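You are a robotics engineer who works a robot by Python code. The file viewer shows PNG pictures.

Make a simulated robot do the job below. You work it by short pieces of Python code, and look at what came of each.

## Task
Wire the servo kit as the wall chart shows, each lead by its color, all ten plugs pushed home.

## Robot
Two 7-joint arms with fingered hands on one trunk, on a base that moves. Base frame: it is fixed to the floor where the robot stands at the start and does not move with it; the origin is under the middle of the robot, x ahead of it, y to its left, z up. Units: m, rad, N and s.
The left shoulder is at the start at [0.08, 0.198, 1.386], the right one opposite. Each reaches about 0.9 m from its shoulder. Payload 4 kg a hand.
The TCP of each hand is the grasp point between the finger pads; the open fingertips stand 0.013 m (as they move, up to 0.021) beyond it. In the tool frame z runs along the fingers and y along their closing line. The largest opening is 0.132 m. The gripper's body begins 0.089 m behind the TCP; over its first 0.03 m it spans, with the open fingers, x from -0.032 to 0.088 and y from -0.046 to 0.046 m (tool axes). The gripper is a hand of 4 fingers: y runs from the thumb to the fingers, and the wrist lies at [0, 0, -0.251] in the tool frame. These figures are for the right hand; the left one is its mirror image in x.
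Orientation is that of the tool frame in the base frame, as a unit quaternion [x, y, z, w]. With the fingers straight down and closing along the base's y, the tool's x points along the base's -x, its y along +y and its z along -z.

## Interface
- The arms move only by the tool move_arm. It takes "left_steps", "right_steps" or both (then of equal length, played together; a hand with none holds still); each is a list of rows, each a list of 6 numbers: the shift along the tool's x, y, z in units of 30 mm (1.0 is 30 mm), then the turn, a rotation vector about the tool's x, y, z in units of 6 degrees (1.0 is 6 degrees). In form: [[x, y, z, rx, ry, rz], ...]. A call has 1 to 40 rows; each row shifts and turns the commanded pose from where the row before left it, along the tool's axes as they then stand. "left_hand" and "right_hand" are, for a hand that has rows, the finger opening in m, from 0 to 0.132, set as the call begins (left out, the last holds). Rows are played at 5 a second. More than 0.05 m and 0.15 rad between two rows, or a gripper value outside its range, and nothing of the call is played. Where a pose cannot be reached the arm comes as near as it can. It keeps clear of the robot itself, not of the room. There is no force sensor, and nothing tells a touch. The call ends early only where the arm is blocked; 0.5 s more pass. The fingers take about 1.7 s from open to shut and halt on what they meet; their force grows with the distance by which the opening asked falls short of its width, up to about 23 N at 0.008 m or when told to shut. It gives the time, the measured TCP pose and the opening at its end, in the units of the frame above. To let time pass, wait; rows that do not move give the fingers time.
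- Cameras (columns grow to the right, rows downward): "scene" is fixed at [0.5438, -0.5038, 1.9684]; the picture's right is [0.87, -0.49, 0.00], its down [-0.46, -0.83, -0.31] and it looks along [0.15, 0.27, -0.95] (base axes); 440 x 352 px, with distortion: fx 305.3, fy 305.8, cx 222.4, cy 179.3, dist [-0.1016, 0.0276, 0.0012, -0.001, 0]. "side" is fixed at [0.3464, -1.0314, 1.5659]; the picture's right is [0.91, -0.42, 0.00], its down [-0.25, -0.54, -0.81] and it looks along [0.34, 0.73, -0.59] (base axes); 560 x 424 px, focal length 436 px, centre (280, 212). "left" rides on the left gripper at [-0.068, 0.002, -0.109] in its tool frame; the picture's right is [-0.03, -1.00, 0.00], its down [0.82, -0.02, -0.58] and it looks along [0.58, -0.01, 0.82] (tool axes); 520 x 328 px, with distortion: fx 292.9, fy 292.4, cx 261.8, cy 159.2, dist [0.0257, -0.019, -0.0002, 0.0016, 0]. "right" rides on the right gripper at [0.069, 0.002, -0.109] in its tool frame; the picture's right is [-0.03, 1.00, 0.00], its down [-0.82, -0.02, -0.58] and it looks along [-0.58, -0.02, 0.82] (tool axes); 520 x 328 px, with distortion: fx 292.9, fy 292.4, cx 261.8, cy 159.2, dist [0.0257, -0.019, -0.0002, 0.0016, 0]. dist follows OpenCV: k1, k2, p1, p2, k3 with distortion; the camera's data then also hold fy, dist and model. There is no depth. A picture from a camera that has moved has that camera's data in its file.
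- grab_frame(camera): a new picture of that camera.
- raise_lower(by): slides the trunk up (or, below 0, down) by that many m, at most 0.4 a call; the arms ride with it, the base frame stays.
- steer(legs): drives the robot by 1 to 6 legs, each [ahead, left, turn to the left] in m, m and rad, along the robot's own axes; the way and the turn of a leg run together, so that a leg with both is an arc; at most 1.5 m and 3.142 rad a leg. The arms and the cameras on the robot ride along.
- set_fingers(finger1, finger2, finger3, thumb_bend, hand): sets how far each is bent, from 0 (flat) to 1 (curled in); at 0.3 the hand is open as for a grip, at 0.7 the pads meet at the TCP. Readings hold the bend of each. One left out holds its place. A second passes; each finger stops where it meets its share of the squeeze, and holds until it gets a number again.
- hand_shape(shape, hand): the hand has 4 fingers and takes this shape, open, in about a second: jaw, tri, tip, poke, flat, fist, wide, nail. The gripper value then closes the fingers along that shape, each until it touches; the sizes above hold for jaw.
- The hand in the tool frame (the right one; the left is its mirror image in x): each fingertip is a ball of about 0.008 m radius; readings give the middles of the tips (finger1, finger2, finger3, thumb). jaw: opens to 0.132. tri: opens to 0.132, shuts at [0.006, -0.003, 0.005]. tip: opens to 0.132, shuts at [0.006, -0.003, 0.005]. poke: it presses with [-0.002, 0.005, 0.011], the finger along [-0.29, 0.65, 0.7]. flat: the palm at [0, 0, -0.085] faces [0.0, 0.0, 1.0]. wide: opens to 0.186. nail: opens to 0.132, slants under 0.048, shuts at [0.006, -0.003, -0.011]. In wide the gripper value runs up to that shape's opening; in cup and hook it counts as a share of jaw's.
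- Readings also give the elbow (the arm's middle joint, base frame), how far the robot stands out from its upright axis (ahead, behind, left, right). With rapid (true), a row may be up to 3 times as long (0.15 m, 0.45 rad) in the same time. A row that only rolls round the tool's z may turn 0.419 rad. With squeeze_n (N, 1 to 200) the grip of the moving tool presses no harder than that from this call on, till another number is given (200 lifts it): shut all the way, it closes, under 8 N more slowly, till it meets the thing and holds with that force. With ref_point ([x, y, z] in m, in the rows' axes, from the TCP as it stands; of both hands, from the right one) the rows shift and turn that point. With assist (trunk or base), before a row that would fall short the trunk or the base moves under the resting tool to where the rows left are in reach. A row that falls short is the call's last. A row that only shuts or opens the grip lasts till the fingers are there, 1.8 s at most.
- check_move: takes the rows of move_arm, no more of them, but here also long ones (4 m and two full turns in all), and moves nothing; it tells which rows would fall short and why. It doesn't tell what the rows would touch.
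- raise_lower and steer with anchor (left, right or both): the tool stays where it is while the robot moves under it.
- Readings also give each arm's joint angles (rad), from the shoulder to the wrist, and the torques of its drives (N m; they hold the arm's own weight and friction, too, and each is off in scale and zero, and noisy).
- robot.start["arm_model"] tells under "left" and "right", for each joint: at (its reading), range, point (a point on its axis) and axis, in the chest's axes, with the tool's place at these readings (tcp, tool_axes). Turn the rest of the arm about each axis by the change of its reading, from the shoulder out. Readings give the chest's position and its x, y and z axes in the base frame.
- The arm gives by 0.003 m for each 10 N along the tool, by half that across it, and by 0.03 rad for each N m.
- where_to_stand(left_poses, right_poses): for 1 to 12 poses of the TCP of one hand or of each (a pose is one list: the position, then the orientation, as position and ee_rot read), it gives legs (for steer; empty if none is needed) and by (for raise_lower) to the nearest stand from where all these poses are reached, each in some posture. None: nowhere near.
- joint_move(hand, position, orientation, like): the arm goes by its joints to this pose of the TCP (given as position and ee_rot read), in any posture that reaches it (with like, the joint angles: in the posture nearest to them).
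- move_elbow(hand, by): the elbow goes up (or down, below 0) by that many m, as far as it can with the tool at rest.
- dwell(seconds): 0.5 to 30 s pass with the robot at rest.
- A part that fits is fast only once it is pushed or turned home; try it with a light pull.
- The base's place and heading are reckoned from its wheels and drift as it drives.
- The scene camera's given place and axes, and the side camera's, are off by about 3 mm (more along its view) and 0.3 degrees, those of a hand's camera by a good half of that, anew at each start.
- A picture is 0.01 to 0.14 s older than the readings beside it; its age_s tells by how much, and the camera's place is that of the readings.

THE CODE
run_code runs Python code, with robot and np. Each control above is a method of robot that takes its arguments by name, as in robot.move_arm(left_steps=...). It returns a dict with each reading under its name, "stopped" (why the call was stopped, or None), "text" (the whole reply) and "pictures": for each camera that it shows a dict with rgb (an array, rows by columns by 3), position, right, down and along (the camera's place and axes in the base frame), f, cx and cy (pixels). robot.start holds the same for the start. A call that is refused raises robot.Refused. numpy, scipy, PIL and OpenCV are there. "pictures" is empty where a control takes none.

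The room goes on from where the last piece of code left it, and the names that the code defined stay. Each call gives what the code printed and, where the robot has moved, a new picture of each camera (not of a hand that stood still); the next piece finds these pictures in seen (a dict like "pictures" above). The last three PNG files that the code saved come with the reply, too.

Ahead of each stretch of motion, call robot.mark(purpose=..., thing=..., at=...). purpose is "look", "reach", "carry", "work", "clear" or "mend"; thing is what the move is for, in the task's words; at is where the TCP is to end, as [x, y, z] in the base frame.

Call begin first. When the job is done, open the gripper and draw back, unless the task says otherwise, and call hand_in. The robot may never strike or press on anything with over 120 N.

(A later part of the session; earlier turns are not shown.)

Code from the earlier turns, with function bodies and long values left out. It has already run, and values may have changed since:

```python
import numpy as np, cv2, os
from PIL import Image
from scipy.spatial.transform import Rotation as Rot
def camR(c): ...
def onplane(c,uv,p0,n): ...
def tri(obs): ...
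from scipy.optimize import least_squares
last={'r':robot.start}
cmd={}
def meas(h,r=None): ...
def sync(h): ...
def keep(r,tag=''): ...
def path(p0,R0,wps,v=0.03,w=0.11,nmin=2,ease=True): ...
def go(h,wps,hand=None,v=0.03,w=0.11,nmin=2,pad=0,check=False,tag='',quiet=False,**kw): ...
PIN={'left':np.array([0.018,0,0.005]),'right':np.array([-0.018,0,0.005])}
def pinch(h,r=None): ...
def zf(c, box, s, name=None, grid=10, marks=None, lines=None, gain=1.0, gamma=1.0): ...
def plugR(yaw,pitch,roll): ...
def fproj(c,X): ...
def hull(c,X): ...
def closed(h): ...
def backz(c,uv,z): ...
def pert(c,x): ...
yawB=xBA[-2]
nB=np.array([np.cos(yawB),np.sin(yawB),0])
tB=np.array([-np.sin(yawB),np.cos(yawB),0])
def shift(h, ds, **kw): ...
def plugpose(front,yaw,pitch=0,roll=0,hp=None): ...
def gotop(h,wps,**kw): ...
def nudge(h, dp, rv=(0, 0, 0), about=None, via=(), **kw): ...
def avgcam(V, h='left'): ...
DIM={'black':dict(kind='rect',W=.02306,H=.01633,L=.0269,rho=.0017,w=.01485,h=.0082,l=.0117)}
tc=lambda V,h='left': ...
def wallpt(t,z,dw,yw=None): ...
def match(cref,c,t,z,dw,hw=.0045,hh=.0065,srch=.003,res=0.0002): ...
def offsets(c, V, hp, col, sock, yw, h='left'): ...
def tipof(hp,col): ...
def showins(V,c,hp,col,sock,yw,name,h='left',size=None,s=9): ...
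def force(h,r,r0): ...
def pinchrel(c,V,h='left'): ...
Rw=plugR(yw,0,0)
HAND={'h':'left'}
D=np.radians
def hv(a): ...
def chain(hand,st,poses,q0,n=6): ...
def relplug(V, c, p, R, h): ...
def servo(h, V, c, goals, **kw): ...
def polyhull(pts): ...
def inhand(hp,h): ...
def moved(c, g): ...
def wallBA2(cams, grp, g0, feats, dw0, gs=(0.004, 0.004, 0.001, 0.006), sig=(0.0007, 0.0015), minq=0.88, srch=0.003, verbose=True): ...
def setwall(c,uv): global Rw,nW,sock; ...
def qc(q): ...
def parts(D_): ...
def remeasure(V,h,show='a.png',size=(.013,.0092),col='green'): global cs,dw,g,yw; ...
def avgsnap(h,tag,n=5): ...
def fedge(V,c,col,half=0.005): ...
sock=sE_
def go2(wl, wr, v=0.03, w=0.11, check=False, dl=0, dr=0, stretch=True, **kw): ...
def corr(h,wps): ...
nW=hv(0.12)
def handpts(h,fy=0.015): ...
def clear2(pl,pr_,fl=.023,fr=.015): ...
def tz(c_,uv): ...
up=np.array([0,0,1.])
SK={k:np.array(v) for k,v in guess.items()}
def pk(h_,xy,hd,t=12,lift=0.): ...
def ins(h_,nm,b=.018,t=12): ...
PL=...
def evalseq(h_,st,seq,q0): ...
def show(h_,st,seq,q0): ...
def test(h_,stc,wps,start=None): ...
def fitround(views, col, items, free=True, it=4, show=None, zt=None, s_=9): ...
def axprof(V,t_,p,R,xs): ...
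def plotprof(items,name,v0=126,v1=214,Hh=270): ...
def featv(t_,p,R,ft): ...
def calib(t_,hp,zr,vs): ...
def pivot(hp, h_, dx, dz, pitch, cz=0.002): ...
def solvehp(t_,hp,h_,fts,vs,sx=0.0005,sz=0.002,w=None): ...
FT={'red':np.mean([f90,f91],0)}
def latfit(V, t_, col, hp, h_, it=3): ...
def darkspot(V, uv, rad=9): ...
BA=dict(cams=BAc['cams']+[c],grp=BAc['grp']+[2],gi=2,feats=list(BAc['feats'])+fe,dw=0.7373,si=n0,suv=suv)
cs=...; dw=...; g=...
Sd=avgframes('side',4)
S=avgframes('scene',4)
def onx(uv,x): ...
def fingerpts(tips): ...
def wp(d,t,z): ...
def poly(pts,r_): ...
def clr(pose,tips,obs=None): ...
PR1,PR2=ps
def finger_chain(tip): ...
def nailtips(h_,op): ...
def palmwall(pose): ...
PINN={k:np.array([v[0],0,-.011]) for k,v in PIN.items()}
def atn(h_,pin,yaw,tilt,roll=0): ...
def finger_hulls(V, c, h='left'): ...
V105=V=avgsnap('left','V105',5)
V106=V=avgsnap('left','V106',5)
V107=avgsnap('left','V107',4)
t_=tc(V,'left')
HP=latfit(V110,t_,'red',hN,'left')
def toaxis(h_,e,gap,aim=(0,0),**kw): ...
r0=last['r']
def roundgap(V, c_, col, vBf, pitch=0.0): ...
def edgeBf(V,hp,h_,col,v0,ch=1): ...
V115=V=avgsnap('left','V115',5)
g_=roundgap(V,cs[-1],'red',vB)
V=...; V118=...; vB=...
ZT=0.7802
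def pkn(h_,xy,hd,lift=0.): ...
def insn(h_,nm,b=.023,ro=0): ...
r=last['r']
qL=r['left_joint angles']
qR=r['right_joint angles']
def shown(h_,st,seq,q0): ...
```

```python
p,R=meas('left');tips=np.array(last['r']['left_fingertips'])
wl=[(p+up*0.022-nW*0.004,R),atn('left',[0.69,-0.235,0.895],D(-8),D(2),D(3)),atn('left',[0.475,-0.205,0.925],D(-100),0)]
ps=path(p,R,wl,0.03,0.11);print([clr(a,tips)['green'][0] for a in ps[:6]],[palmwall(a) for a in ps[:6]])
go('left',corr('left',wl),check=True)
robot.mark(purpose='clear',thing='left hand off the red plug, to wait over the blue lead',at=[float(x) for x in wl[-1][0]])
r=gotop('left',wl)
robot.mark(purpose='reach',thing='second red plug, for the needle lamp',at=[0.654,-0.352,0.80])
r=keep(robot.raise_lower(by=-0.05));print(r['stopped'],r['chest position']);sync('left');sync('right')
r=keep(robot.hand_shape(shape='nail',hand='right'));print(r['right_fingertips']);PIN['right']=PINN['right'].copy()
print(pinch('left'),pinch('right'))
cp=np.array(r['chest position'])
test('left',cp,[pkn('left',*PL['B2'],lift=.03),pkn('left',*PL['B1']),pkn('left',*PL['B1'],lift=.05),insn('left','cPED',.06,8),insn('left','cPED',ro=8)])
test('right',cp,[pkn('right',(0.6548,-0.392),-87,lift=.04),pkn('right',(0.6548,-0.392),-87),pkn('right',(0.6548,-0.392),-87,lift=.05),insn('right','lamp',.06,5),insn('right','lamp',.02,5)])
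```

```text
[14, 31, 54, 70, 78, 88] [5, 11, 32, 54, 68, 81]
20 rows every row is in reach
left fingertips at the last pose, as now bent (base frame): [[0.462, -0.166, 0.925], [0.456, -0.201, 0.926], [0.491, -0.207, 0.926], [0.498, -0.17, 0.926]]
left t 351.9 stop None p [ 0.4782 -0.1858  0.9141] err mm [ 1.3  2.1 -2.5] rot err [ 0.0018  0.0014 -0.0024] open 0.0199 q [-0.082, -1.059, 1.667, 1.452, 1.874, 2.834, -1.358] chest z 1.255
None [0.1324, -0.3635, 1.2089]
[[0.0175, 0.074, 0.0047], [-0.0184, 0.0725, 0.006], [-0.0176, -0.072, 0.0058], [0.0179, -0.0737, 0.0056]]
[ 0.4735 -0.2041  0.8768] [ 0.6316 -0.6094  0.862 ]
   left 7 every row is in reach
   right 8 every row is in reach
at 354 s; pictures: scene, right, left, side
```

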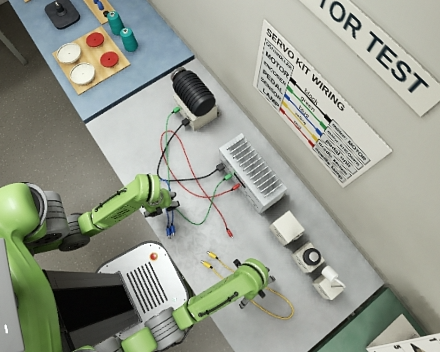

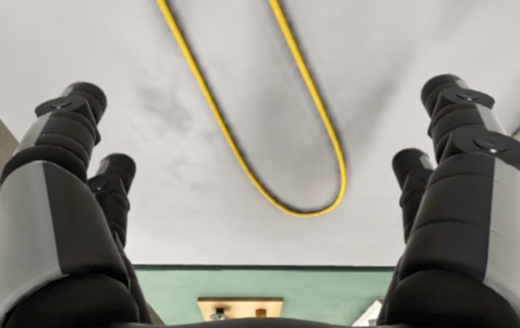

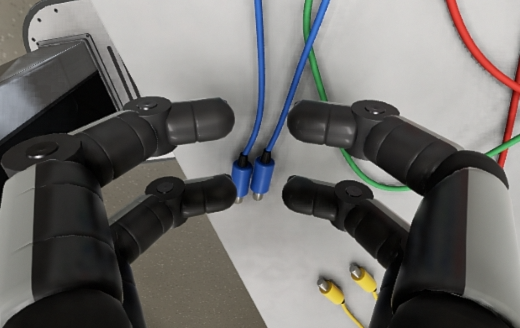

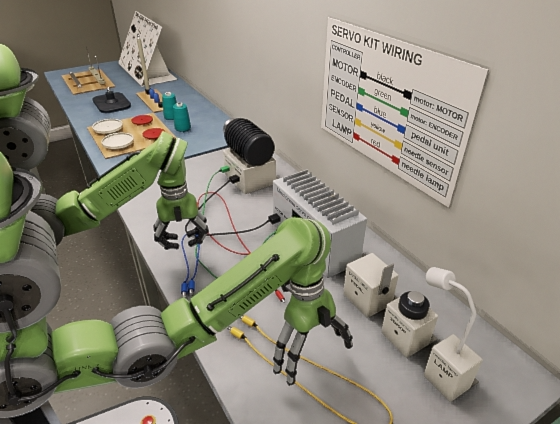

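```python
pg=PR2[0]+PR2[1]@[-.0225,0,0];pg[2]=0.789;pre=atn('right',pg+up*0.024,D(-86.7),D(0.5))
mid=atn('right',[0.648,-0.44,0.855],D(-85),D(4))
robot.mark(purpose='reach',thing='second red plug, for the needle lamp',at=[float(x) for x in pre[0]])
r=gotop('right',[mid,pre],v=0.025,hand=0.024,squeeze_n=200);print(r['right_opening'],r['right_fingertips'],pinch('right'))
HAND['h']='right';W31=W=avgsnap('right','W31',6);cw=avgcam(W,'right')
X=backz(cw,[(262,150),(262,195)],ZT+.006);print(X)
DIM['red'].update(W=.0123,H=.0123);B,Nn=parts(DIM['red'])
ps=fitround([(W,cw,'right',[0])],'red',[(PR2[0][:2],D(-86.7))],free=False,show='a.png',it=6);PR2=ps[0];relplug(W,cw,*PR2,'right')
```

```text
right t 357.5 stop None p [ 0.6526 -0.3516  0.8008] err mm [ 0.3 -0.2 -1.3] rot err [-0.0024 -0.0055  0.0018] open 0.024 q [-0.445, 0.26, 0.588, 1.14, 2.044, 2.625, 2.44] chest z 1.2086
0.024 [[0.0182, 0.0208, -0.0111], [-0.0177, 0.0194, -0.0111], [-0.0182, -0.0202, -0.0108], [0.0183, -0.0195, -0.0114]] [ 0.6536 -0.3694  0.812 ]
[[ 0.6539 -0.3663  0.7862]
 [ 0.6549 -0.3973  0.7862]]
red W,L,rho [12.3  29.26  1.43] pts [116] rms 0.36 [([0.6545, -0.3947, 0.7863], -87.3)]
zf a.png u=283.5-X/9 v=214.5-Y/9
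pinch in plug axes (fwd,left,up) mm [-25.7   0.8  25.7]
at 358 s; pictures: scene, right, side, a.png
```

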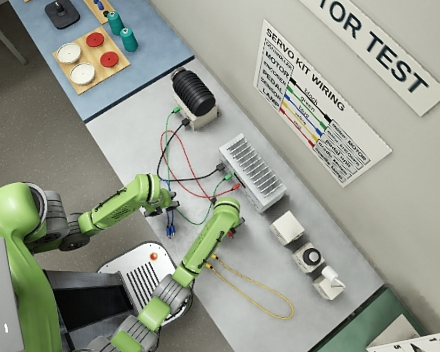

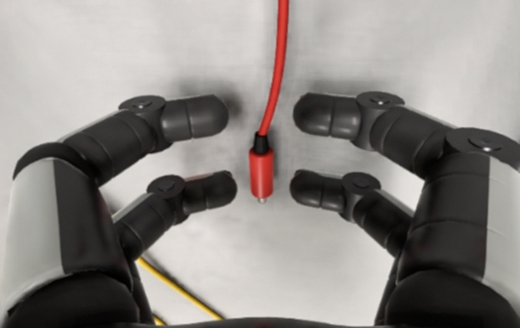

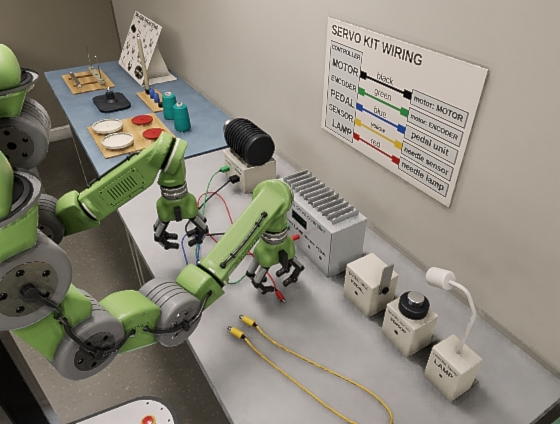

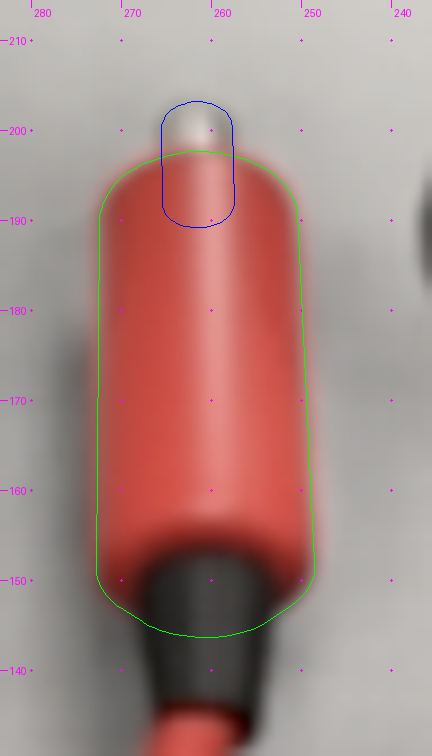

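```python
pg=PR2[0]+PR2[1]@[-.023,0,0];pg[2]=0.7892;ga=atn('right',pg,D(-87.3),D(0.3))
robot.mark(purpose='reach',thing='second red plug, for the needle lamp',at=[float(x) for x in ga[0]])
r0=last['r'];r=servo('right',W,cw,[(ga[0]+up*0.01,ga[1]),ga],v=0.006);print('pinch',pinch('right'),'F',force('right',r,r0),r['right_fingertips'])
W32=W=avgsnap('right','W32',6);cw=avgcam(W,'right')
ps=fitround([(W,cw,'right',[0])],'red',[(PR2[0][:2],D(-87))],free=False);p2,R2=ps[0];pt,Rt=relplug(W,cw,p2,R2,'right');HPb=(Rt.T@(p2-pt),Rt.T@R2)
zf(W,(170,80,350,250),6,'a.png',gamma=.7,lines=[closed(hull(cw,p2+B@R2.T)),(closed(hull(cw,p2+Nn@R2.T)),(0,0,255))])
```

```text
right t 359.0 stop None p [ 0.652  -0.3556  0.7767] err mm [ 0.2 -1.6 -2.7] rot err [-0.0026 -0.0032  0.0055] open 0.024 q [-0.435, 0.278, 0.501, 1.166, 2.122, 2.538, 2.513] chest z 1.2086
pinch [ 0.6529 -0.3735  0.7878] F [0.6 0.3 0.2] [[0.0182, 0.0208, -0.0111], [-0.0177, 0.0194, -0.0111], [-0.0182, -0.0202, -0.0108], [0.0183, -0.0195, -0.0114]]
red W,L,rho [12.3  29.26  1.43] pts [133] rms 0.45 [([0.6542, -0.3947, 0.7863], -87.4)]
pinch in plug axes (fwd,left,up) mm [-21.2   0.4   2.5]
zf a.png u=349.5-X/6 v=249.5-Y/6
at 359 s; pictures: scene, right, side, a.png
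```

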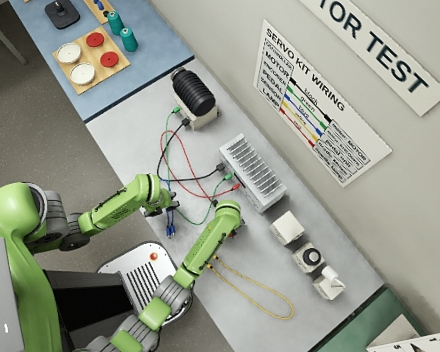

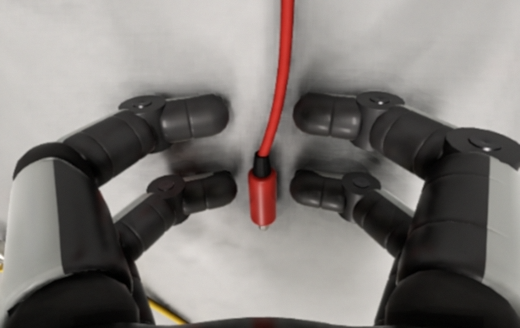

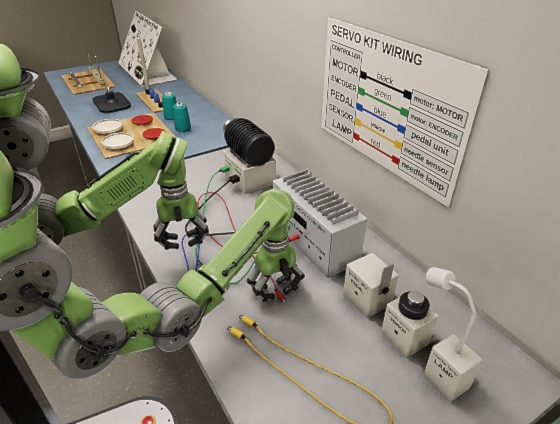

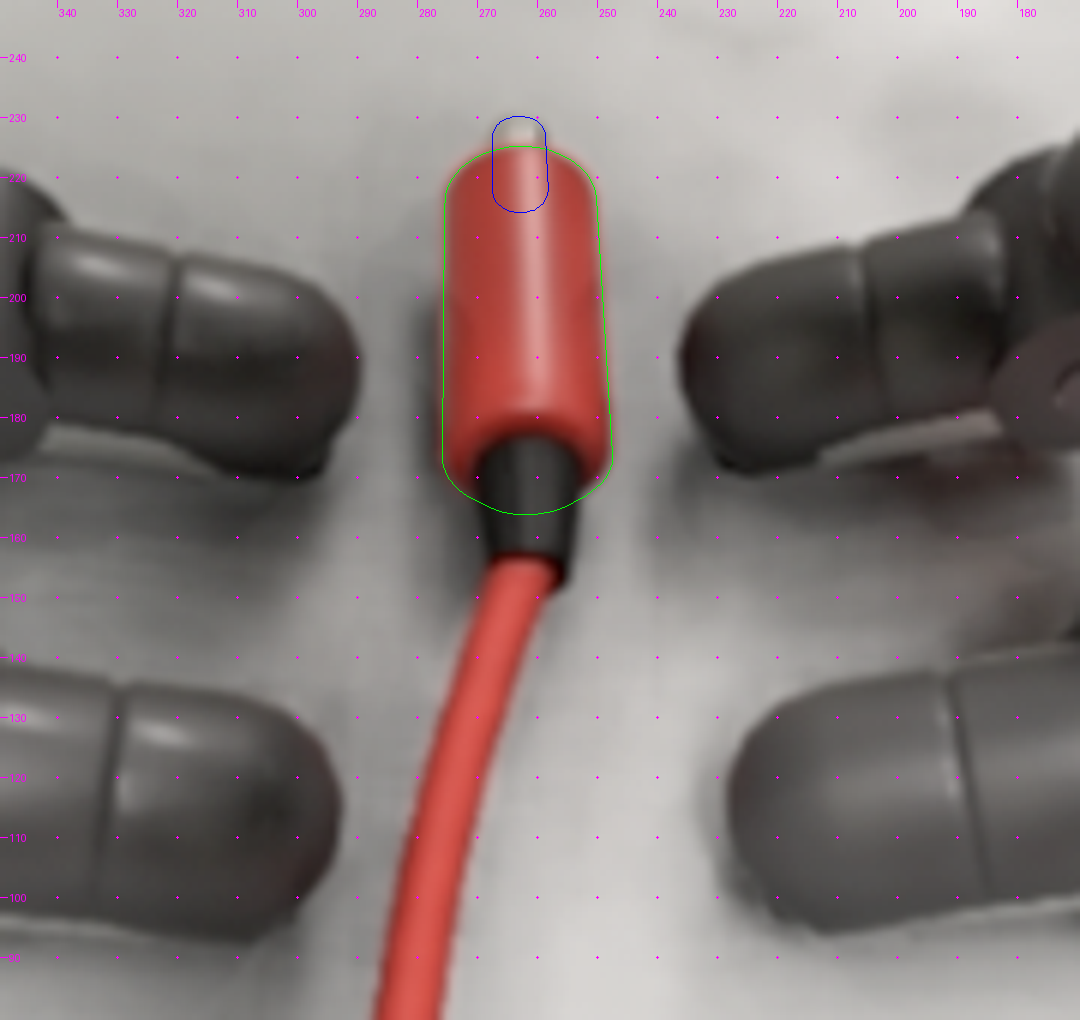

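```python
def feats_v(V,h_,hp,col,guess):
    # E (cord/boot), C (boot/body), Bf (front edge), A (pin) rows along the plug's axis
    uv,pr_=axprof(V,tc(V,h_),*hp,np.linspace(-.052,.032,1200));v=uv[:,1];G_=pr_@[.299,.587,.114];out=[]
    sig=[pr_.max(1),pr_.max(1),pr_.min(1),G_]
    for k,(v0,F_) in enumerate(zip(guess,sig)):
        w=np.abs(v-v0)<2.2;d_=np.gradient(F_,v)[w];d_=-d_ if k==0 else (d_ if k==1 else np.abs(d_));i=d_.argmax();m=(d_>0.6*d_[i])&(np.abs(v[w]-v[w][i])<1.2);out.append(float((v[w][m]*d_[m]).sum()/d_[m].sum()))
    return np.round(out,2)
# left camera, plug seated (V118), pose from the wall
cs_,dw,yw,g=wallBA2(BA['cams']+[avgcam(V118,'left')],BA['grp']+[2],g,BA['feats'],BA['dw']);setwall(cs_[BA['si']],BA['suv']);c8=cs_[-1]
Rt=camR(c8).T@camR(t_);pt=c8['position']-Rt@t_['position'];Rs=Rw@plugR(0,0,D(6));hS=(Rt.T@(sock-pt),Rt.T@Rs);inhand(hS,'left')
vS=feats_v(V118,'left',hS,'red',[167.5,189,234.7]);print(vS)
zr=[(.0021,0),(.0039,0),(.00615-.0012,.0012),(.0024-.001,.001)]
print('seated',np.round(1e3*np.array(calib(t_,hS,zr[:3],vS)),2).tolist())
for nm,Vv,gs in [('V105',V105,[161.3,182.6,228.7,233.8]),('V106',V106,[165.6,186.8,232.6,237.6]),('V107',V107,[165.9,187.3,233.5,238.3])]:
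    cc=avgcam(Vv,'left');Rt=camR(cc).T@camR(t_);pt=cc['position']-Rt@t_['position'];pp=np.array([0.7473,-0.2770,ZT+.00615]);hh_=(Rt.T@(pp-pt),Rt.T@plugR(D(-25.3),0,0))
    vv_=feats_v(Vv,'left',hh_,'red',gs);ft=np.array(calib(t_,hh_,zr,vv_));print(nm,vv_,np.round(1e3*(ft[:,0]-ft[2,0]),2))
tR=tc(W32,'right');vv_=feats_v(W32,'right',HPb,'red',[156.3,177.5,225.2,230.3]);ft=np.array(calib(tR,HPb,zr,vv_));print('W32',vv_,np.round(1e3*(ft[:,0]-ft[2,0]),2),ft[2,0])
c31=avgcam(W31,'right');Rt=camR(c31).T@camR(tR);pt=c31['position']-Rt@tR['position'];hh_=(Rt.T@(PR2[0]-pt),Rt.T@PR2[1]);vv_=feats_v(W31,'right',hh_,'red',[135.8,154,197.8,203.3]);ft=np.array(calib(tR,hh_,zr,vv_));print('W31',vv_,np.round(1e3*(ft[:,0]-ft[2,0]),2),ft[2,0])
```

```text
wall [0.7372 0.1205] seen [13, 7, 8, 14, 9, 17, 16, 11] cost 9/276 offset mm [[-1.1, -1.7, -0.5, 0.7], [-0.6, -0.3, 0.4, -6.7]] last cam [ 0.  -0.1  0.4]
pinch in plug [-24.5  -0.1   3.6] plug ypr in hand [ 4.4  1.3 -0.4]
[168.09 189.8  234.81]
seated [[-37.73, 2.1, 0.0], [-27.17, 3.9, 0.0], [-0.4, 4.95, 1.2]]
V105 [161.5  182.88 228.67 234.  ] [-36.63 -26.43   0.     8.41]
V106 [165.49 186.87 232.55 237.57] [-36.56 -26.38   0.     8.29]
V107 [165.77 187.35 233.49 238.41] [-36.86 -26.63   0.     8.26]
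W32 [155.89 178.18 225.53 228.6 ] [-36.71 -26.45   0.     6.54] -0.0015954522418485937
W31 [134.88 154.77 198.18 203.92] [-37.21 -26.8    0.     8.15] -0.001501600564748983
at 359 s; pictures: none, as the robot has not moved
```

```python
ZT=0.7794
ps=fitround([(W32,avgcam(W32,'right'),'right',[0])],'red',[(p2[:2],D(-87))],free=False);p2,R2=ps[0]
r0=last['r'];r=keep(robot.move_arm(right_steps=[[0.]*6],right_hand=0.0,squeeze_n=5));print(r['right_fingertips'],'F',force('right',r,r0),pinch('right'))
r=keep(robot.move_arm(right_steps=[[0.]*6]*3,right_hand=0.0,squeeze_n=20));print(r['right_fingertips'],'F',force('right',r,r0),pinch('right'))
W33=W=avgsnap('right','W33',6);cw=avgcam(W,'right')
ps=fitround([(W,cw,'right',[0])],'red',[(p2[:2]+R2[:2,:2]@[.001,0.0005],D(-84))],free=False,it=6);p3,R3=ps[0];pt,Rt=relplug(W,cw,p3,R3,'right');HP0=(Rt.T@(p3-pt),Rt.T@R3);inhand(HP0,'right')
robot.mark(purpose='carry',thing='red plug to needle lamp socket',at=[float(x) for x in cmd['right'][0]+up*0.025])
r=shift('right',[up*0.025+R3[:,0]*0.004],v=0.006);print(r['right_fingertips'])
W34=W=avgsnap('right','W34',6)
its=[]
for nm,Vv in [('W32',W32),('W33',W33),('W34',W34)]:
    uv,pr_=axprof(Vv,tR,*HP0,np.linspace(-.05,.026,400));its.append((nm,uv[:,1],pr_))
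plotprof(its,'b.png',v0=150,v1=238)
a=zf(W33,(205,95,315,250),6,None,gamma=.6,lines=[closed(hull(tR,HP0[0]+B@HP0[1].T))]);b=zf(W34,(205,95,315,250),6,None,gamma=.6,lines=[closed(hull(tR,HP0[0]+B@HP0[1].T))]);Image.fromarray(np.hstack([np.array(a),np.array(b)])).save('a.png')
```

```text
red W,L,rho [12.3  29.26  1.43] pts [132] rms 0.36 [([0.6542, -0.3956, 0.7855], -87.4)]
[[0.0174, 0.0067, -0.0103], [-0.0181, 0.0126, -0.0111], [-0.0183, -0.013, -0.0107], [0.0174, -0.0096, -0.01]] F [-0.1 -0.  -2.4] [ 0.6532 -0.3729  0.7883]
[[0.018, 0.0061, -0.0117], [-0.0186, 0.0113, -0.0126], [-0.0182, -0.0119, -0.0127], [0.0183, -0.0082, -0.0113]] F [-0.  -0.1 -0.5] [ 0.6522 -0.3721  0.7878]
red W,L,rho [12.3  29.26  1.43] pts [66] rms 0.38 [([0.6567, -0.3949, 0.7855], -79.5)]
pinch in plug axes (fwd,left,up) mm [-22.3   0.5   3.2]
pinch in plug [-22.3   0.5   3.2] plug ypr in hand [7.6 0.4 0.3]
right t 363.3 stop None p [ 0.6536 -0.3596  0.8009] err mm [ 1.1 -1.7 -3.5] rot err [-0.0055 -0.0032  0.0055] open 0.0014 q [-0.426, 0.255, 0.6, 1.136, 2.028, 2.653, 2.41] chest z 1.2086
pinch [ 0.6545 -0.3775  0.8121]
[[0.018, 0.0061, -0.0117], [-0.0186, 0.0113, -0.0126], [-0.0179, -0.0109, -0.012], [0.0183, -0.0082, -0.0113]]
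zf None u=314.5-X/6 v=249.5-Y/6
zf None u=314.5-X/6 v=249.5-Y/6
at 363 s; pictures: scene, right, side, b.png, a.png
```

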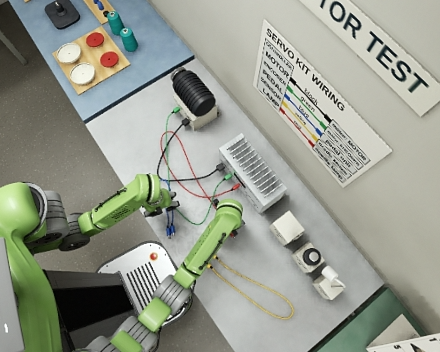

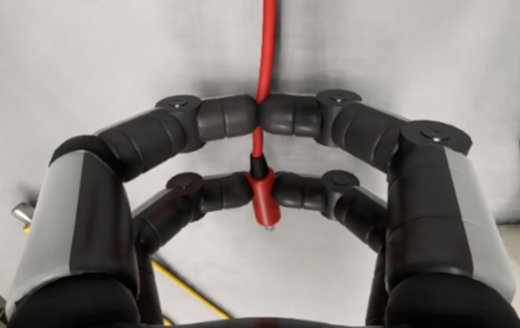

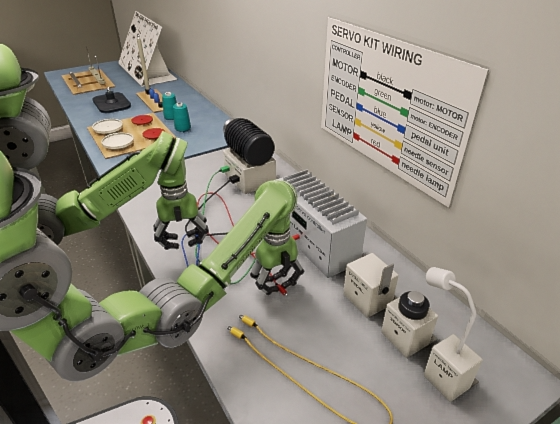

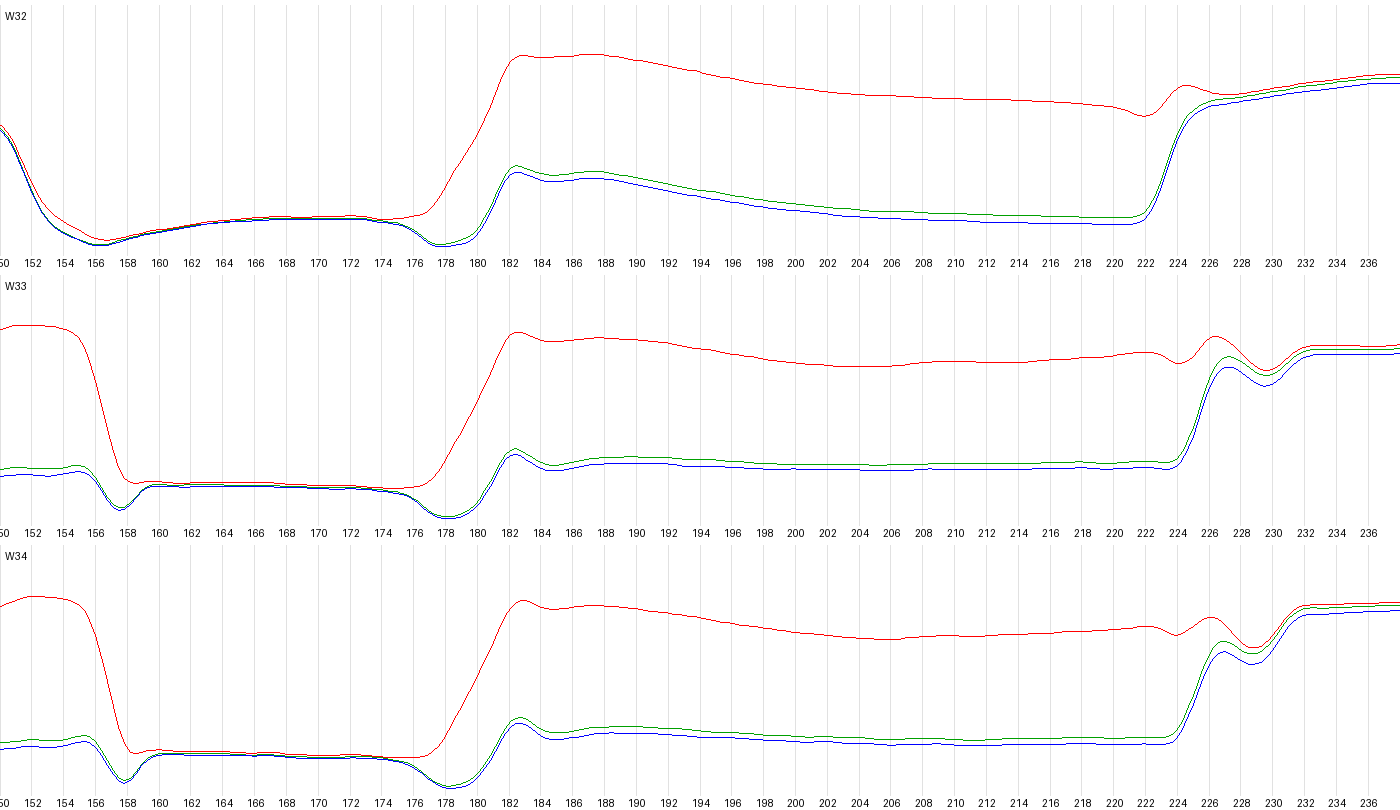

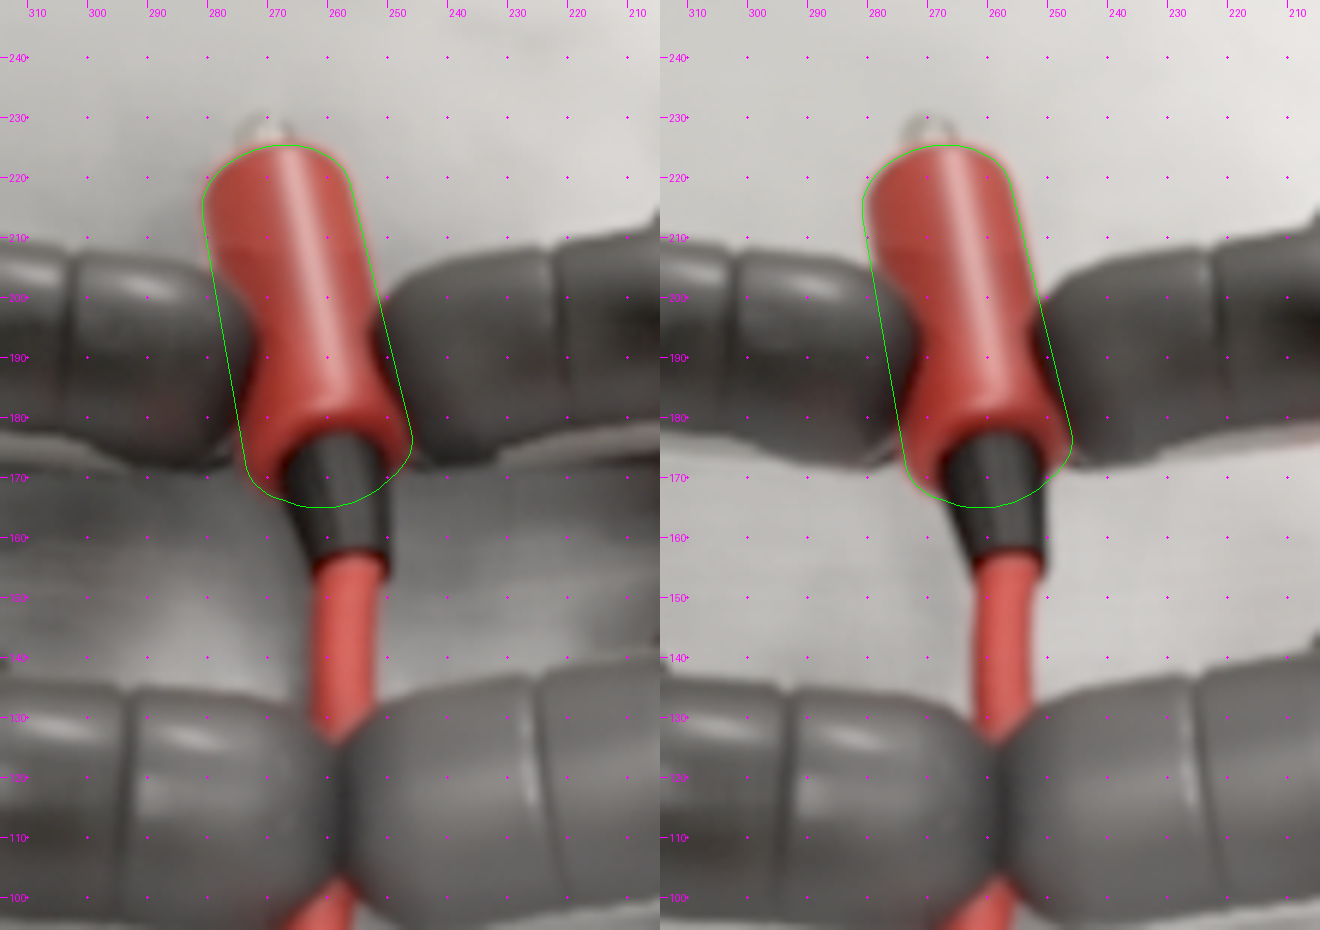

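```python
HP=HP0;FT['red']=np.array(calib(tR,HP0,zr,feats_v(W33,'right',HP0,'red',[156.6,178.5,225.3,230.8])));print(np.round(1e3*FT['red'],1).tolist())
lampr=np.array([0.833,-0.7233,0.8235])
wr=[plugpose([0.675,-0.50,0.84],D(-68)),plugpose([0.742,-0.685,0.84],D(-18),0,D(4)),plugpose(lampr-nW*(0.0076+0.022)+up*0.001,0.127,0,D(7))]
HEAD=poly([[0.8242+.003,-0.6411,1.0213],[0.8295+.003,-0.6764,1.0351]],.019)
def headclr(pose):
    A=np.array([[0,0,z] for z in np.linspace(-.10,-.30,12)])@pose[1].T+pose[0];return round(1e3*((np.linalg.norm(A[:,None]-HEAD[None,:,:3],axis=2)).min()-.019-.042))
ps=path(*meas('right'),wr,0.03,0.11);tips=np.array(last['r']['right_fingertips'])
print([headclr(a) for a in ps],headclr(plugpose(lampr,0.127,0,D(7))),[clr(a,tips)['wall'] for a in ps])
go('right',corr('right',wr+[plugpose(lampr+nW*.005,0.127,0,D(7))]),check=True)
```

```text
[[-38.9, 2.1, 0.0], [-27.6, 3.9, 0.0], [-1.8, 5.0, 1.2], [6.7, 1.4, 1.0]]
[262, 244, 220, 197, 175, 154, 133, 115, 100, 88, 80, 75, 70, 63, 54, 46, 43, 41] 22 [73, 73, 73, 73, 72, 72, 71, 71, 71, 70, 69, 68, 65, 60, 52, 42, 34, 30]
19 rows every row is in reach
right fingertips at the last pose, as now bent (base frame): [[0.78, -0.718, 0.831], [0.816, -0.713, 0.832], [0.816, -0.735, 0.829], [0.78, -0.732, 0.829]]
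at 363 s; pictures: scene, side
```

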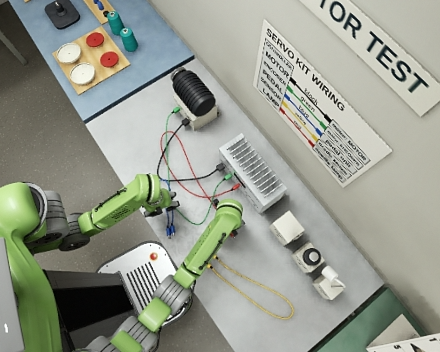

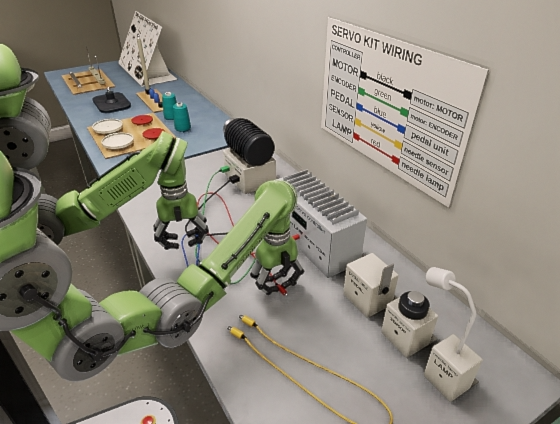

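```python
robot.mark(purpose='carry',thing='red plug to needle lamp socket',at=[float(x) for x in wr[-1][0]])
r=gotop('right',wr[:2],v=0.028);W35=avgsnap('right','W35',6)
vv_=feats_v(W35,'right',HP,'red',[156.6,178.5,225.3]);print(vv_,r['right_fingertips'])
if abs(vv_[2]-225.3)<1.5:
    r=gotop('right',wr[2:],v=0.015,w=0.09);W36=W=avgsnap('right','W36',6);print(feats_v(W36,'right',HP,'red',[156.6,178.5,225.3]))
    a=zf(W35,(130,150,400,328),4,None,gamma=.8,marks=fproj(avgcam(W35,'right'),[lampr]));b=zf(W36,(130,150,400,328),4,None,gamma=.8,marks=fproj(avgcam(W36,'right'),[lampr]));Image.fromarray(np.vstack([np.array(a),np.array(b)])).save('a.png')
```

```text
right t 366.8 stop None p [ 0.7062 -0.6689  0.8349] err mm [ 2.4 -1.1 -0.9] rot err [ 0.0003 -0.0036  0.0003] open 0.0014 q [0.257, 0.218, 0.941, 0.782, 2.234, 2.498, 0.812] chest z 1.2092
[157.   178.19 224.68] [[0.018, 0.0061, -0.0117], [-0.0186, 0.0113, -0.0126], [-0.0179, -0.0109, -0.012], [0.0183, -0.0082, -0.0113]]
right t 368.9 stop None p [ 0.7614 -0.7283  0.8172] err mm [ 0.4 -1.3 -0.6] rot err [ 0.003  -0.0023  0.0042] open 0.0014 q [0.346, 0.703, 0.534, 0.48, 2.475, 2.199, 0.471] chest z 1.2092
[156.91 178.73 224.67]
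zf None u=399.5-X/4 v=327.5-Y/4
zf None u=399.5-X/4 v=327.5-Y/4
at 369 s; pictures: scene, right, side, a.png
```

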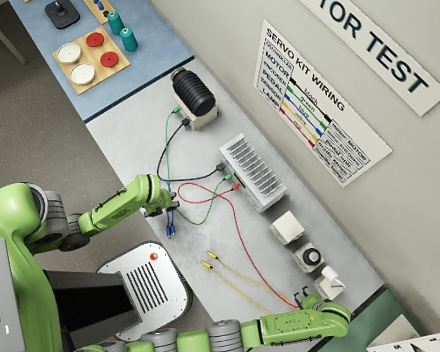

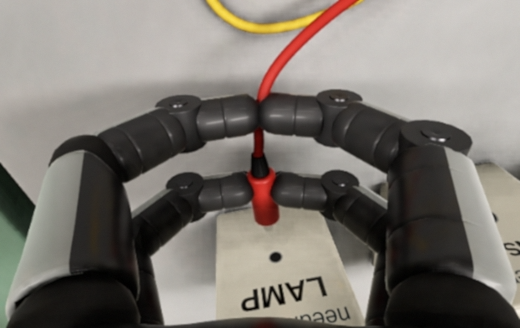

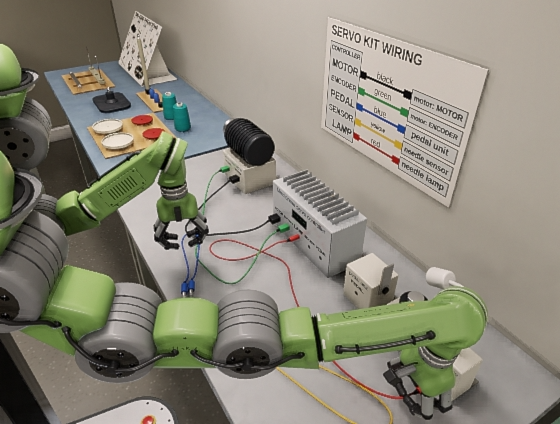

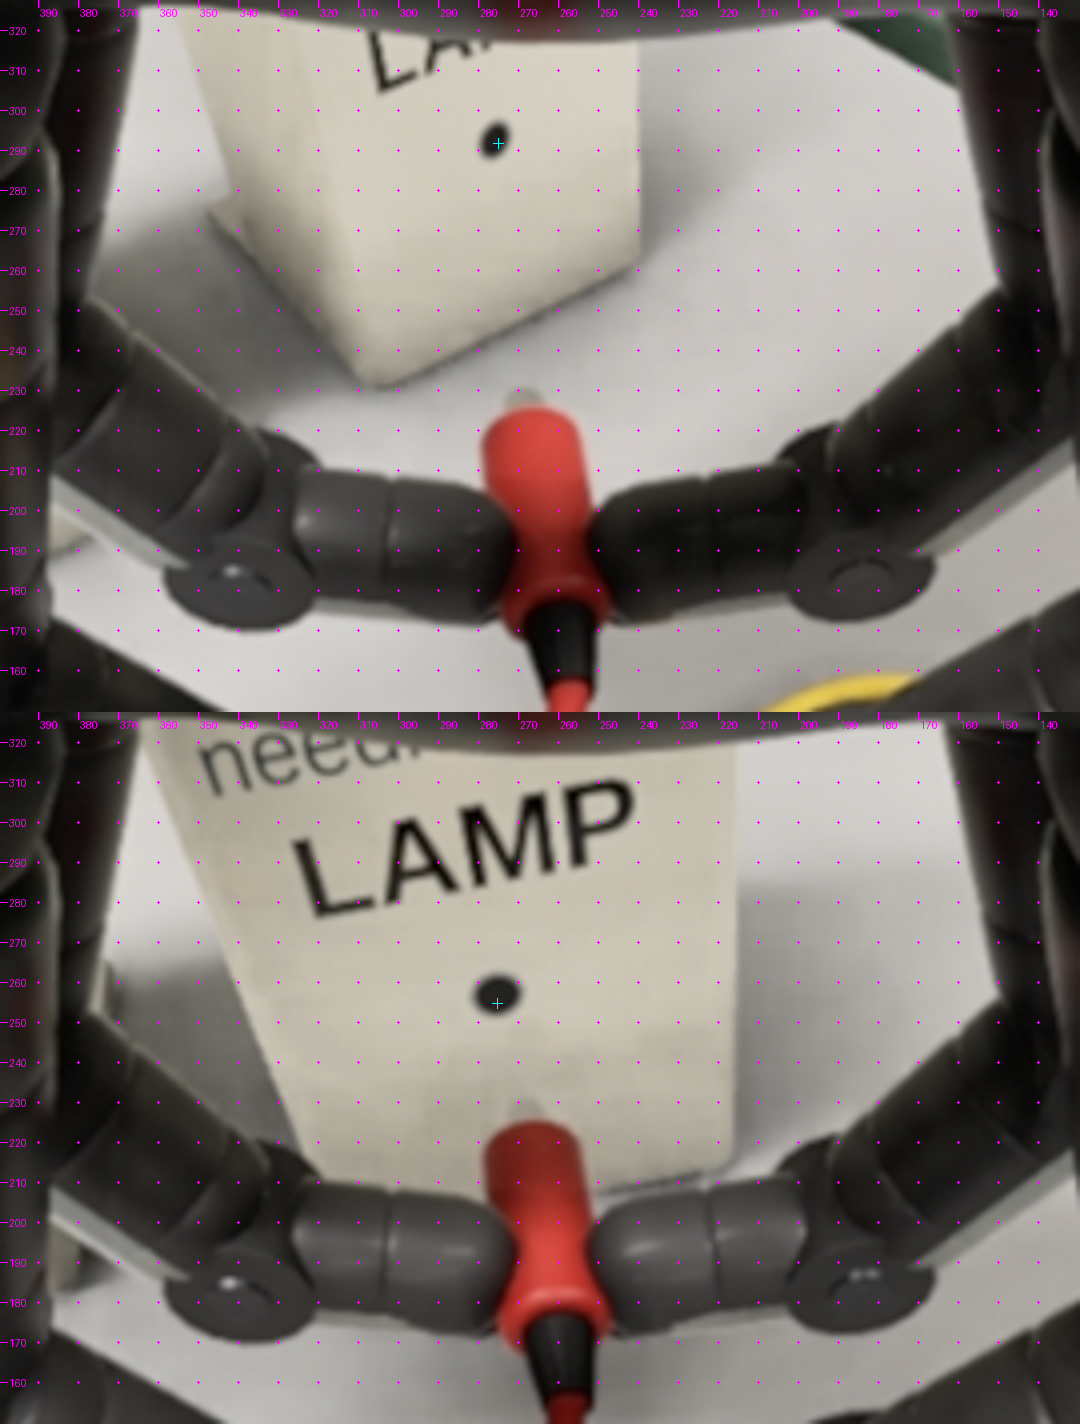

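```python
def unitBA(U,cams,verbose=True):
    # U: X0 (guess of the socket), feats [(ref,t,z,hw,hh)], spots {view number: socket centre}
    n=len(cams);X0_=U['X0'];d0=X0_@nB;t0=X0_@tB;ob=[]
    for ref,t,z,hw,hh in U['feats']:
        o_={ref:fproj(cams[ref],wallpt(t,z,d0))[0]}
        for i in range(n):
            if i!=ref:
                u0=fproj(cams[i],wallpt(t,z,d0))[0]
                if not(8<u0[0]<512 and 8<u0[1]<312): continue
                u,q=match(cams[ref],cams[i],t,z,d0,hw,hh,.003)
                if q>0.9:o_[i]=u
        ob.append(o_)
    ob.append(U['spots']);F0=np.array([f_[1:3] for f_ in U['feats']]+[(t0,X0_[2])]);k0=-(U['yaw']-yawB)
    def un(x):
        F_=x[6*n+2:].reshape(-1,2);return [pert(cams[i],x[6*i:6*i+6]) for i in range(n)],np.array([wallpt(t,z,x[6*n]+(t-t0)*x[6*n+1]) for t,z in F_])
    def f_(x):
        cc,X=un(x);out=[[(x[6*n]-d0)/.003,(x[6*n+1]-k0)/.006,(X[-1,2]-U['z'])/U.get('sz',.0006)],(x[:6*n].reshape(n,6)/np.repeat((.0007,.0015),3)).ravel()]
        for i in range(n):
            js=[j for j,o_ in enumerate(ob) if i in o_]
            if js: out.append(((fproj(cc[i],X[js])-np.array([ob[j][i] for j in js]))/0.2).ravel())
        return np.concatenate(out)
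    s=least_squares(f_,np.r_[np.zeros(6*n),d0,k0,F0.ravel()],x_scale=1e-3,loss='soft_l1',max_nfev=30);cc,X=un(s.x)
    if verbose: print('socket',np.round(X[-1],4),'yaw %.4f'%(yawB-s.x[6*n+1]),'seen',[sum(i in o_ and len(o_)>1 for o_ in ob) for i in range(n)],'cost %.0f/%d'%(s.cost,len(s.fun)),'cams',np.round(1e3*s.x[:6*n].reshape(n,6)[:,:3],1).tolist())
    return cc,X[-1],yawB-s.x[6*n+1]
def unitmeasure(U,V,h_,col,size,show='a.png',add=True):
    global cs,sock,yw,Rw,nW
    cams=U['cams']+([avgcam(V,h_)] if V is not None and not any(V['r'] is c_['r'] for c_ in U['cams']) else [])
    cs,sock,yw=unitBA(U,cams);Rw=plugR(yw,0,0);nW=hv(yw)
    if add: U['cams']=cams
    e,Rrel=offsets(cs[-1],V,HP,col,sock,yw,h_);pinchrel(cs[-1],V,h_)
    if show: showins(V,cs[-1],HP,col,sock,yw,show,h_,size=(size,))
    return e,Rrel
dwC,ywC,gC2,BAC=dw,yw,g.copy(),dict(BA)
c35,c36=avgcam(W35,'right'),avgcam(W36,'right')
s35,_=darkspot(W35,(276,292.5),7);s36,Es=darkspot(W36,(275.2,257),8.5);print(s35,s36)
X0_=backz(c36,[s36],0.8235)[0];print(X0_,backz(c35,[s35],0.8235)[0],tri([(c35,s35),(c36,s36)]))
def tzl(c_,uv,X0_): X=onplane(c_,uv,X0_,nB);return X@tB,X[2]
UL=dict(X0=X0_,yaw=0.127,z=0.8235,cams=[c35,c36],spots={0:s35,1:s36},feats=[(1,*tzl(c36,uv,X0_),hw,hh) for uv,hw,hh in [((319,283),.005,.005),((294,288),.006,.006),((272,294),.006,.006),((250,299),.005,.006),((319,278),.004,.002)]])
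for sz_ in (.01,.0006): UL['sz']=sz_;e,Rrel=unitmeasure(UL,W36,'right','red',.0067)
Xe=np.array([onplane(cs[1],u_,sock,nW) for u_ in Es])@Rw;print('socket size',np.round(1e3*np.ptp(Xe,axis=0),2))
print([np.round(1e3*(tzl(cs[1],uv,sock)[1]-sock[2]),1) for uv in [(318,277.5),(327,295.5)]])
```

```text
[275.7762 292.3932] [275.1412 256.7675]
[ 0.835  -0.7233  0.8235] [ 0.8343 -0.7232  0.8235] (array([ 0.8348, -0.7233,  0.8234]), [array([0.1, 0.2]), array([-0.1, -0.3])])
socket [ 0.835  -0.7233  0.8233] yaw 0.1260 seen [3, 3] cost 1/33 cams [[0.1, 0.0, 0.2], [-0.1, -0.0, -0.2]]
tip from socket (in, left, up) mm [-25.55   0.95   1.38] yaw,pitch(down),roll deg [0.3 0.1 7.2]
pinch from socket (in,left,up) mm [-55.4   0.9   4.7] tilt 0.3 roll 6.9 yaw -7.3
zf None u=309.5-X/9 v=271.5-Y/9
zf None u=309.5-X/9 v=271.5-Y/9
socket [ 0.8348 -0.7233  0.8235] yaw 0.1259 seen [3, 3] cost 1/33 cams [[0.1, -0.0, 0.2], [-0.1, 0.0, -0.1]]
tip from socket (in, left, up) mm [-25.37   0.94   1.25] yaw,pitch(down),roll deg [0.3 0.1 7.2]
pinch from socket (in,left,up) mm [-55.3   0.9   4.5] tilt 0.3 roll 6.9 yaw -7.3
zf None u=309.5-X/9 v=271.5-Y/9
zf None u=309.5-X/9 v=271.5-Y/9
socket size [0.   6.49 6.49]
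[17.1, 27.1]
at 369 s; pictures: a.png
```

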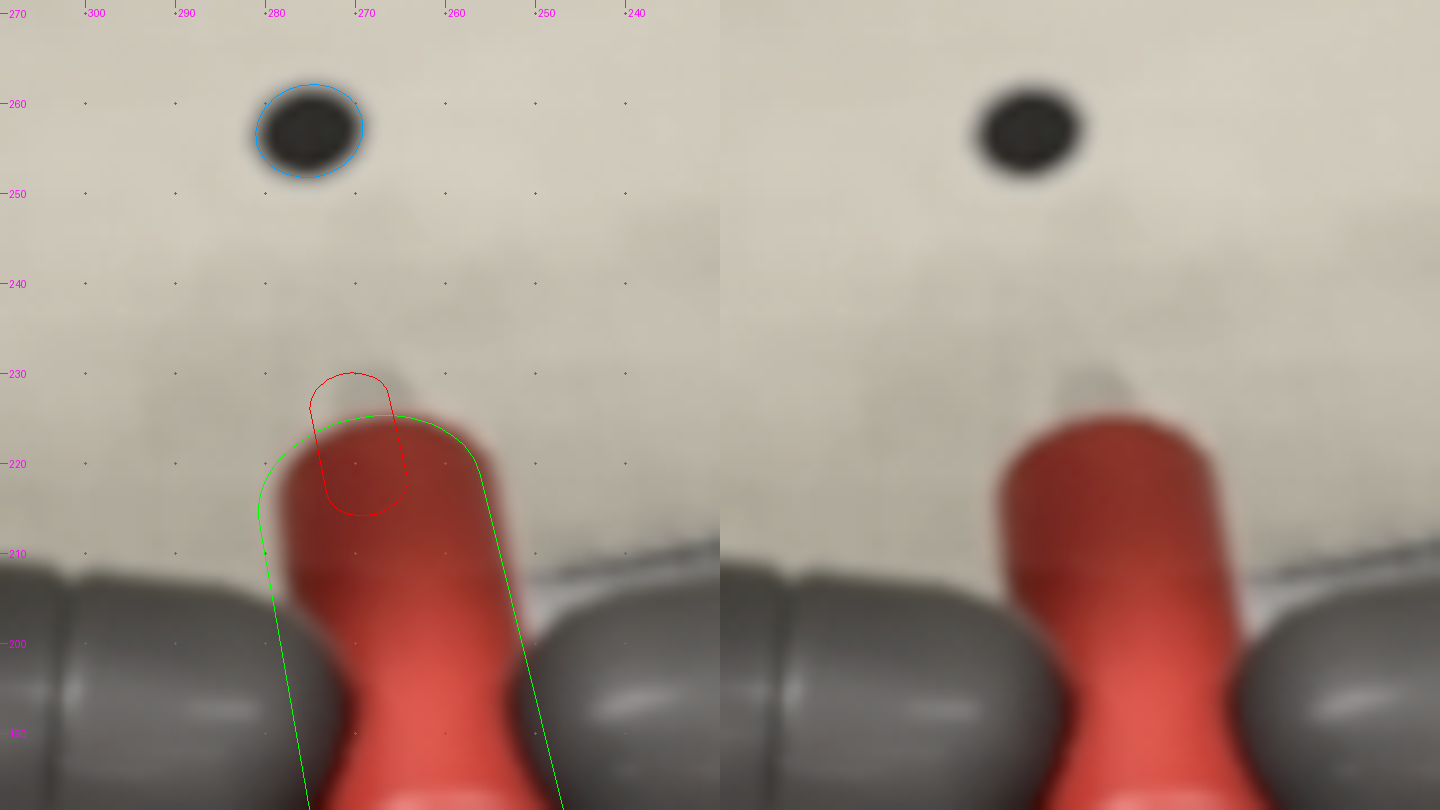

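```python
def updatehp(V,h_,col,hp0,gs,w=None):
    t_=tc(V,h_);vs=feats_v(V,h_,HP,col,gs);print('marks',vs)
    hN=solvehp(t_,hp0,h_,FT[col][:len(gs)],vs,w=w);hp=latfit(V,t_,col,hN,h_,it=4);inhand(hp,h_);return hp
HP=updatehp(W36,'right','red',HP0,[156.9,178.6,224.7],w=[.25,.4,.25]);HP=updatehp(W36,'right','red',HP0,[156.9,178.6,224.7],w=[.25,.4,.25])
e,Rrel=offsets(cs[-1],W36,HP,'red',sock,yw,'right')
def toaxis2(h_,e,Rrel,col,gap,aim=(0,0),**kw):
    # onto the socket's axis, keeping the roll
    ypr=Rot.from_matrix(Rrel).as_euler('ZYX');dp=Rw@(np.array([-gap,aim[0],aim[1]])-e);rv=Rw@Rot.from_matrix(plugR(0,0,ypr[2])@Rrel.T).as_rotvec();lat=dp-(dp@nW)*nW
    return nudge(h_,dp,rv,about=tipof(HP,col),via=[lat+0.5*(dp-lat)],**kw)
r=toaxis2('right',e,Rrel,'red',0.003,aim=(0,0.0003),v=0.007)
W37=W=avgsnap('right','W37',6);e,Rrel=unitmeasure(UL,W,'right','red',.0065);print(feats_v(W,'right',HP,'red',[156.9,178.6,224.7,230]))
```

```text
marks [156.91 178.73 224.67]
slip fwd,up mm [ 0.19 -0.41] nose-up deg -0.8 res px [-0.38  1.24 -0.12]
side mm -0.22 yaw -2.5 bias 0.22 pts 63 rms 0.51
pinch in plug [-22.5   0.5   3.6] plug ypr in hand [5.1 1.2 0.2]
marks [156.89 178.63 225.09]
slip fwd,up mm [ 0.22 -0.36] nose-up deg -0.2 res px [-0.42  1.38 -0.13]
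side mm -0.19 yaw -2.7 bias 0.05 pts 63 rms 0.36
pinch in plug [-22.6   0.4   3.6] plug ypr in hand [4.9 0.6 0.2]
tip from socket (in, left, up) mm [-25.18  -0.32   0.6 ] yaw,pitch(down),roll deg [-2.3  0.7  7.1]
right t 371.1 stop None p [ 0.7847 -0.7262  0.8165] err mm [ 1.5 -0.3 -0.5] rot err [ 0.002  -0.003  -0.0004] open 0.0014 q [0.33, 0.86, 0.372, 0.424, 2.545, 2.091, 0.51] chest z 1.2092
socket [ 0.8346 -0.7233  0.8234] yaw 0.1255 seen [3, 6, 5] cost 1/49 cams [[0.0, -0.1, 0.1], [0.0, 0.1, -0.4], [-0.1, -0.0, 0.6]]
tip from socket (in, left, up) mm [-1.72  1.06  0.5 ] yaw,pitch(down),roll deg [-0.2 -0.1  7.1]
pinch from socket (in,left,up) mm [-31.9   1.2   4.1] tilt 0.7 roll 6.9 yaw -5.2
zf None u=307.5-X/9 v=271.5-Y/9
zf None u=307.5-X/9 v=271.5-Y/9
[156.85 178.67 224.84 230.87]
at 371 s; pictures: scene, right, side, a.png
```

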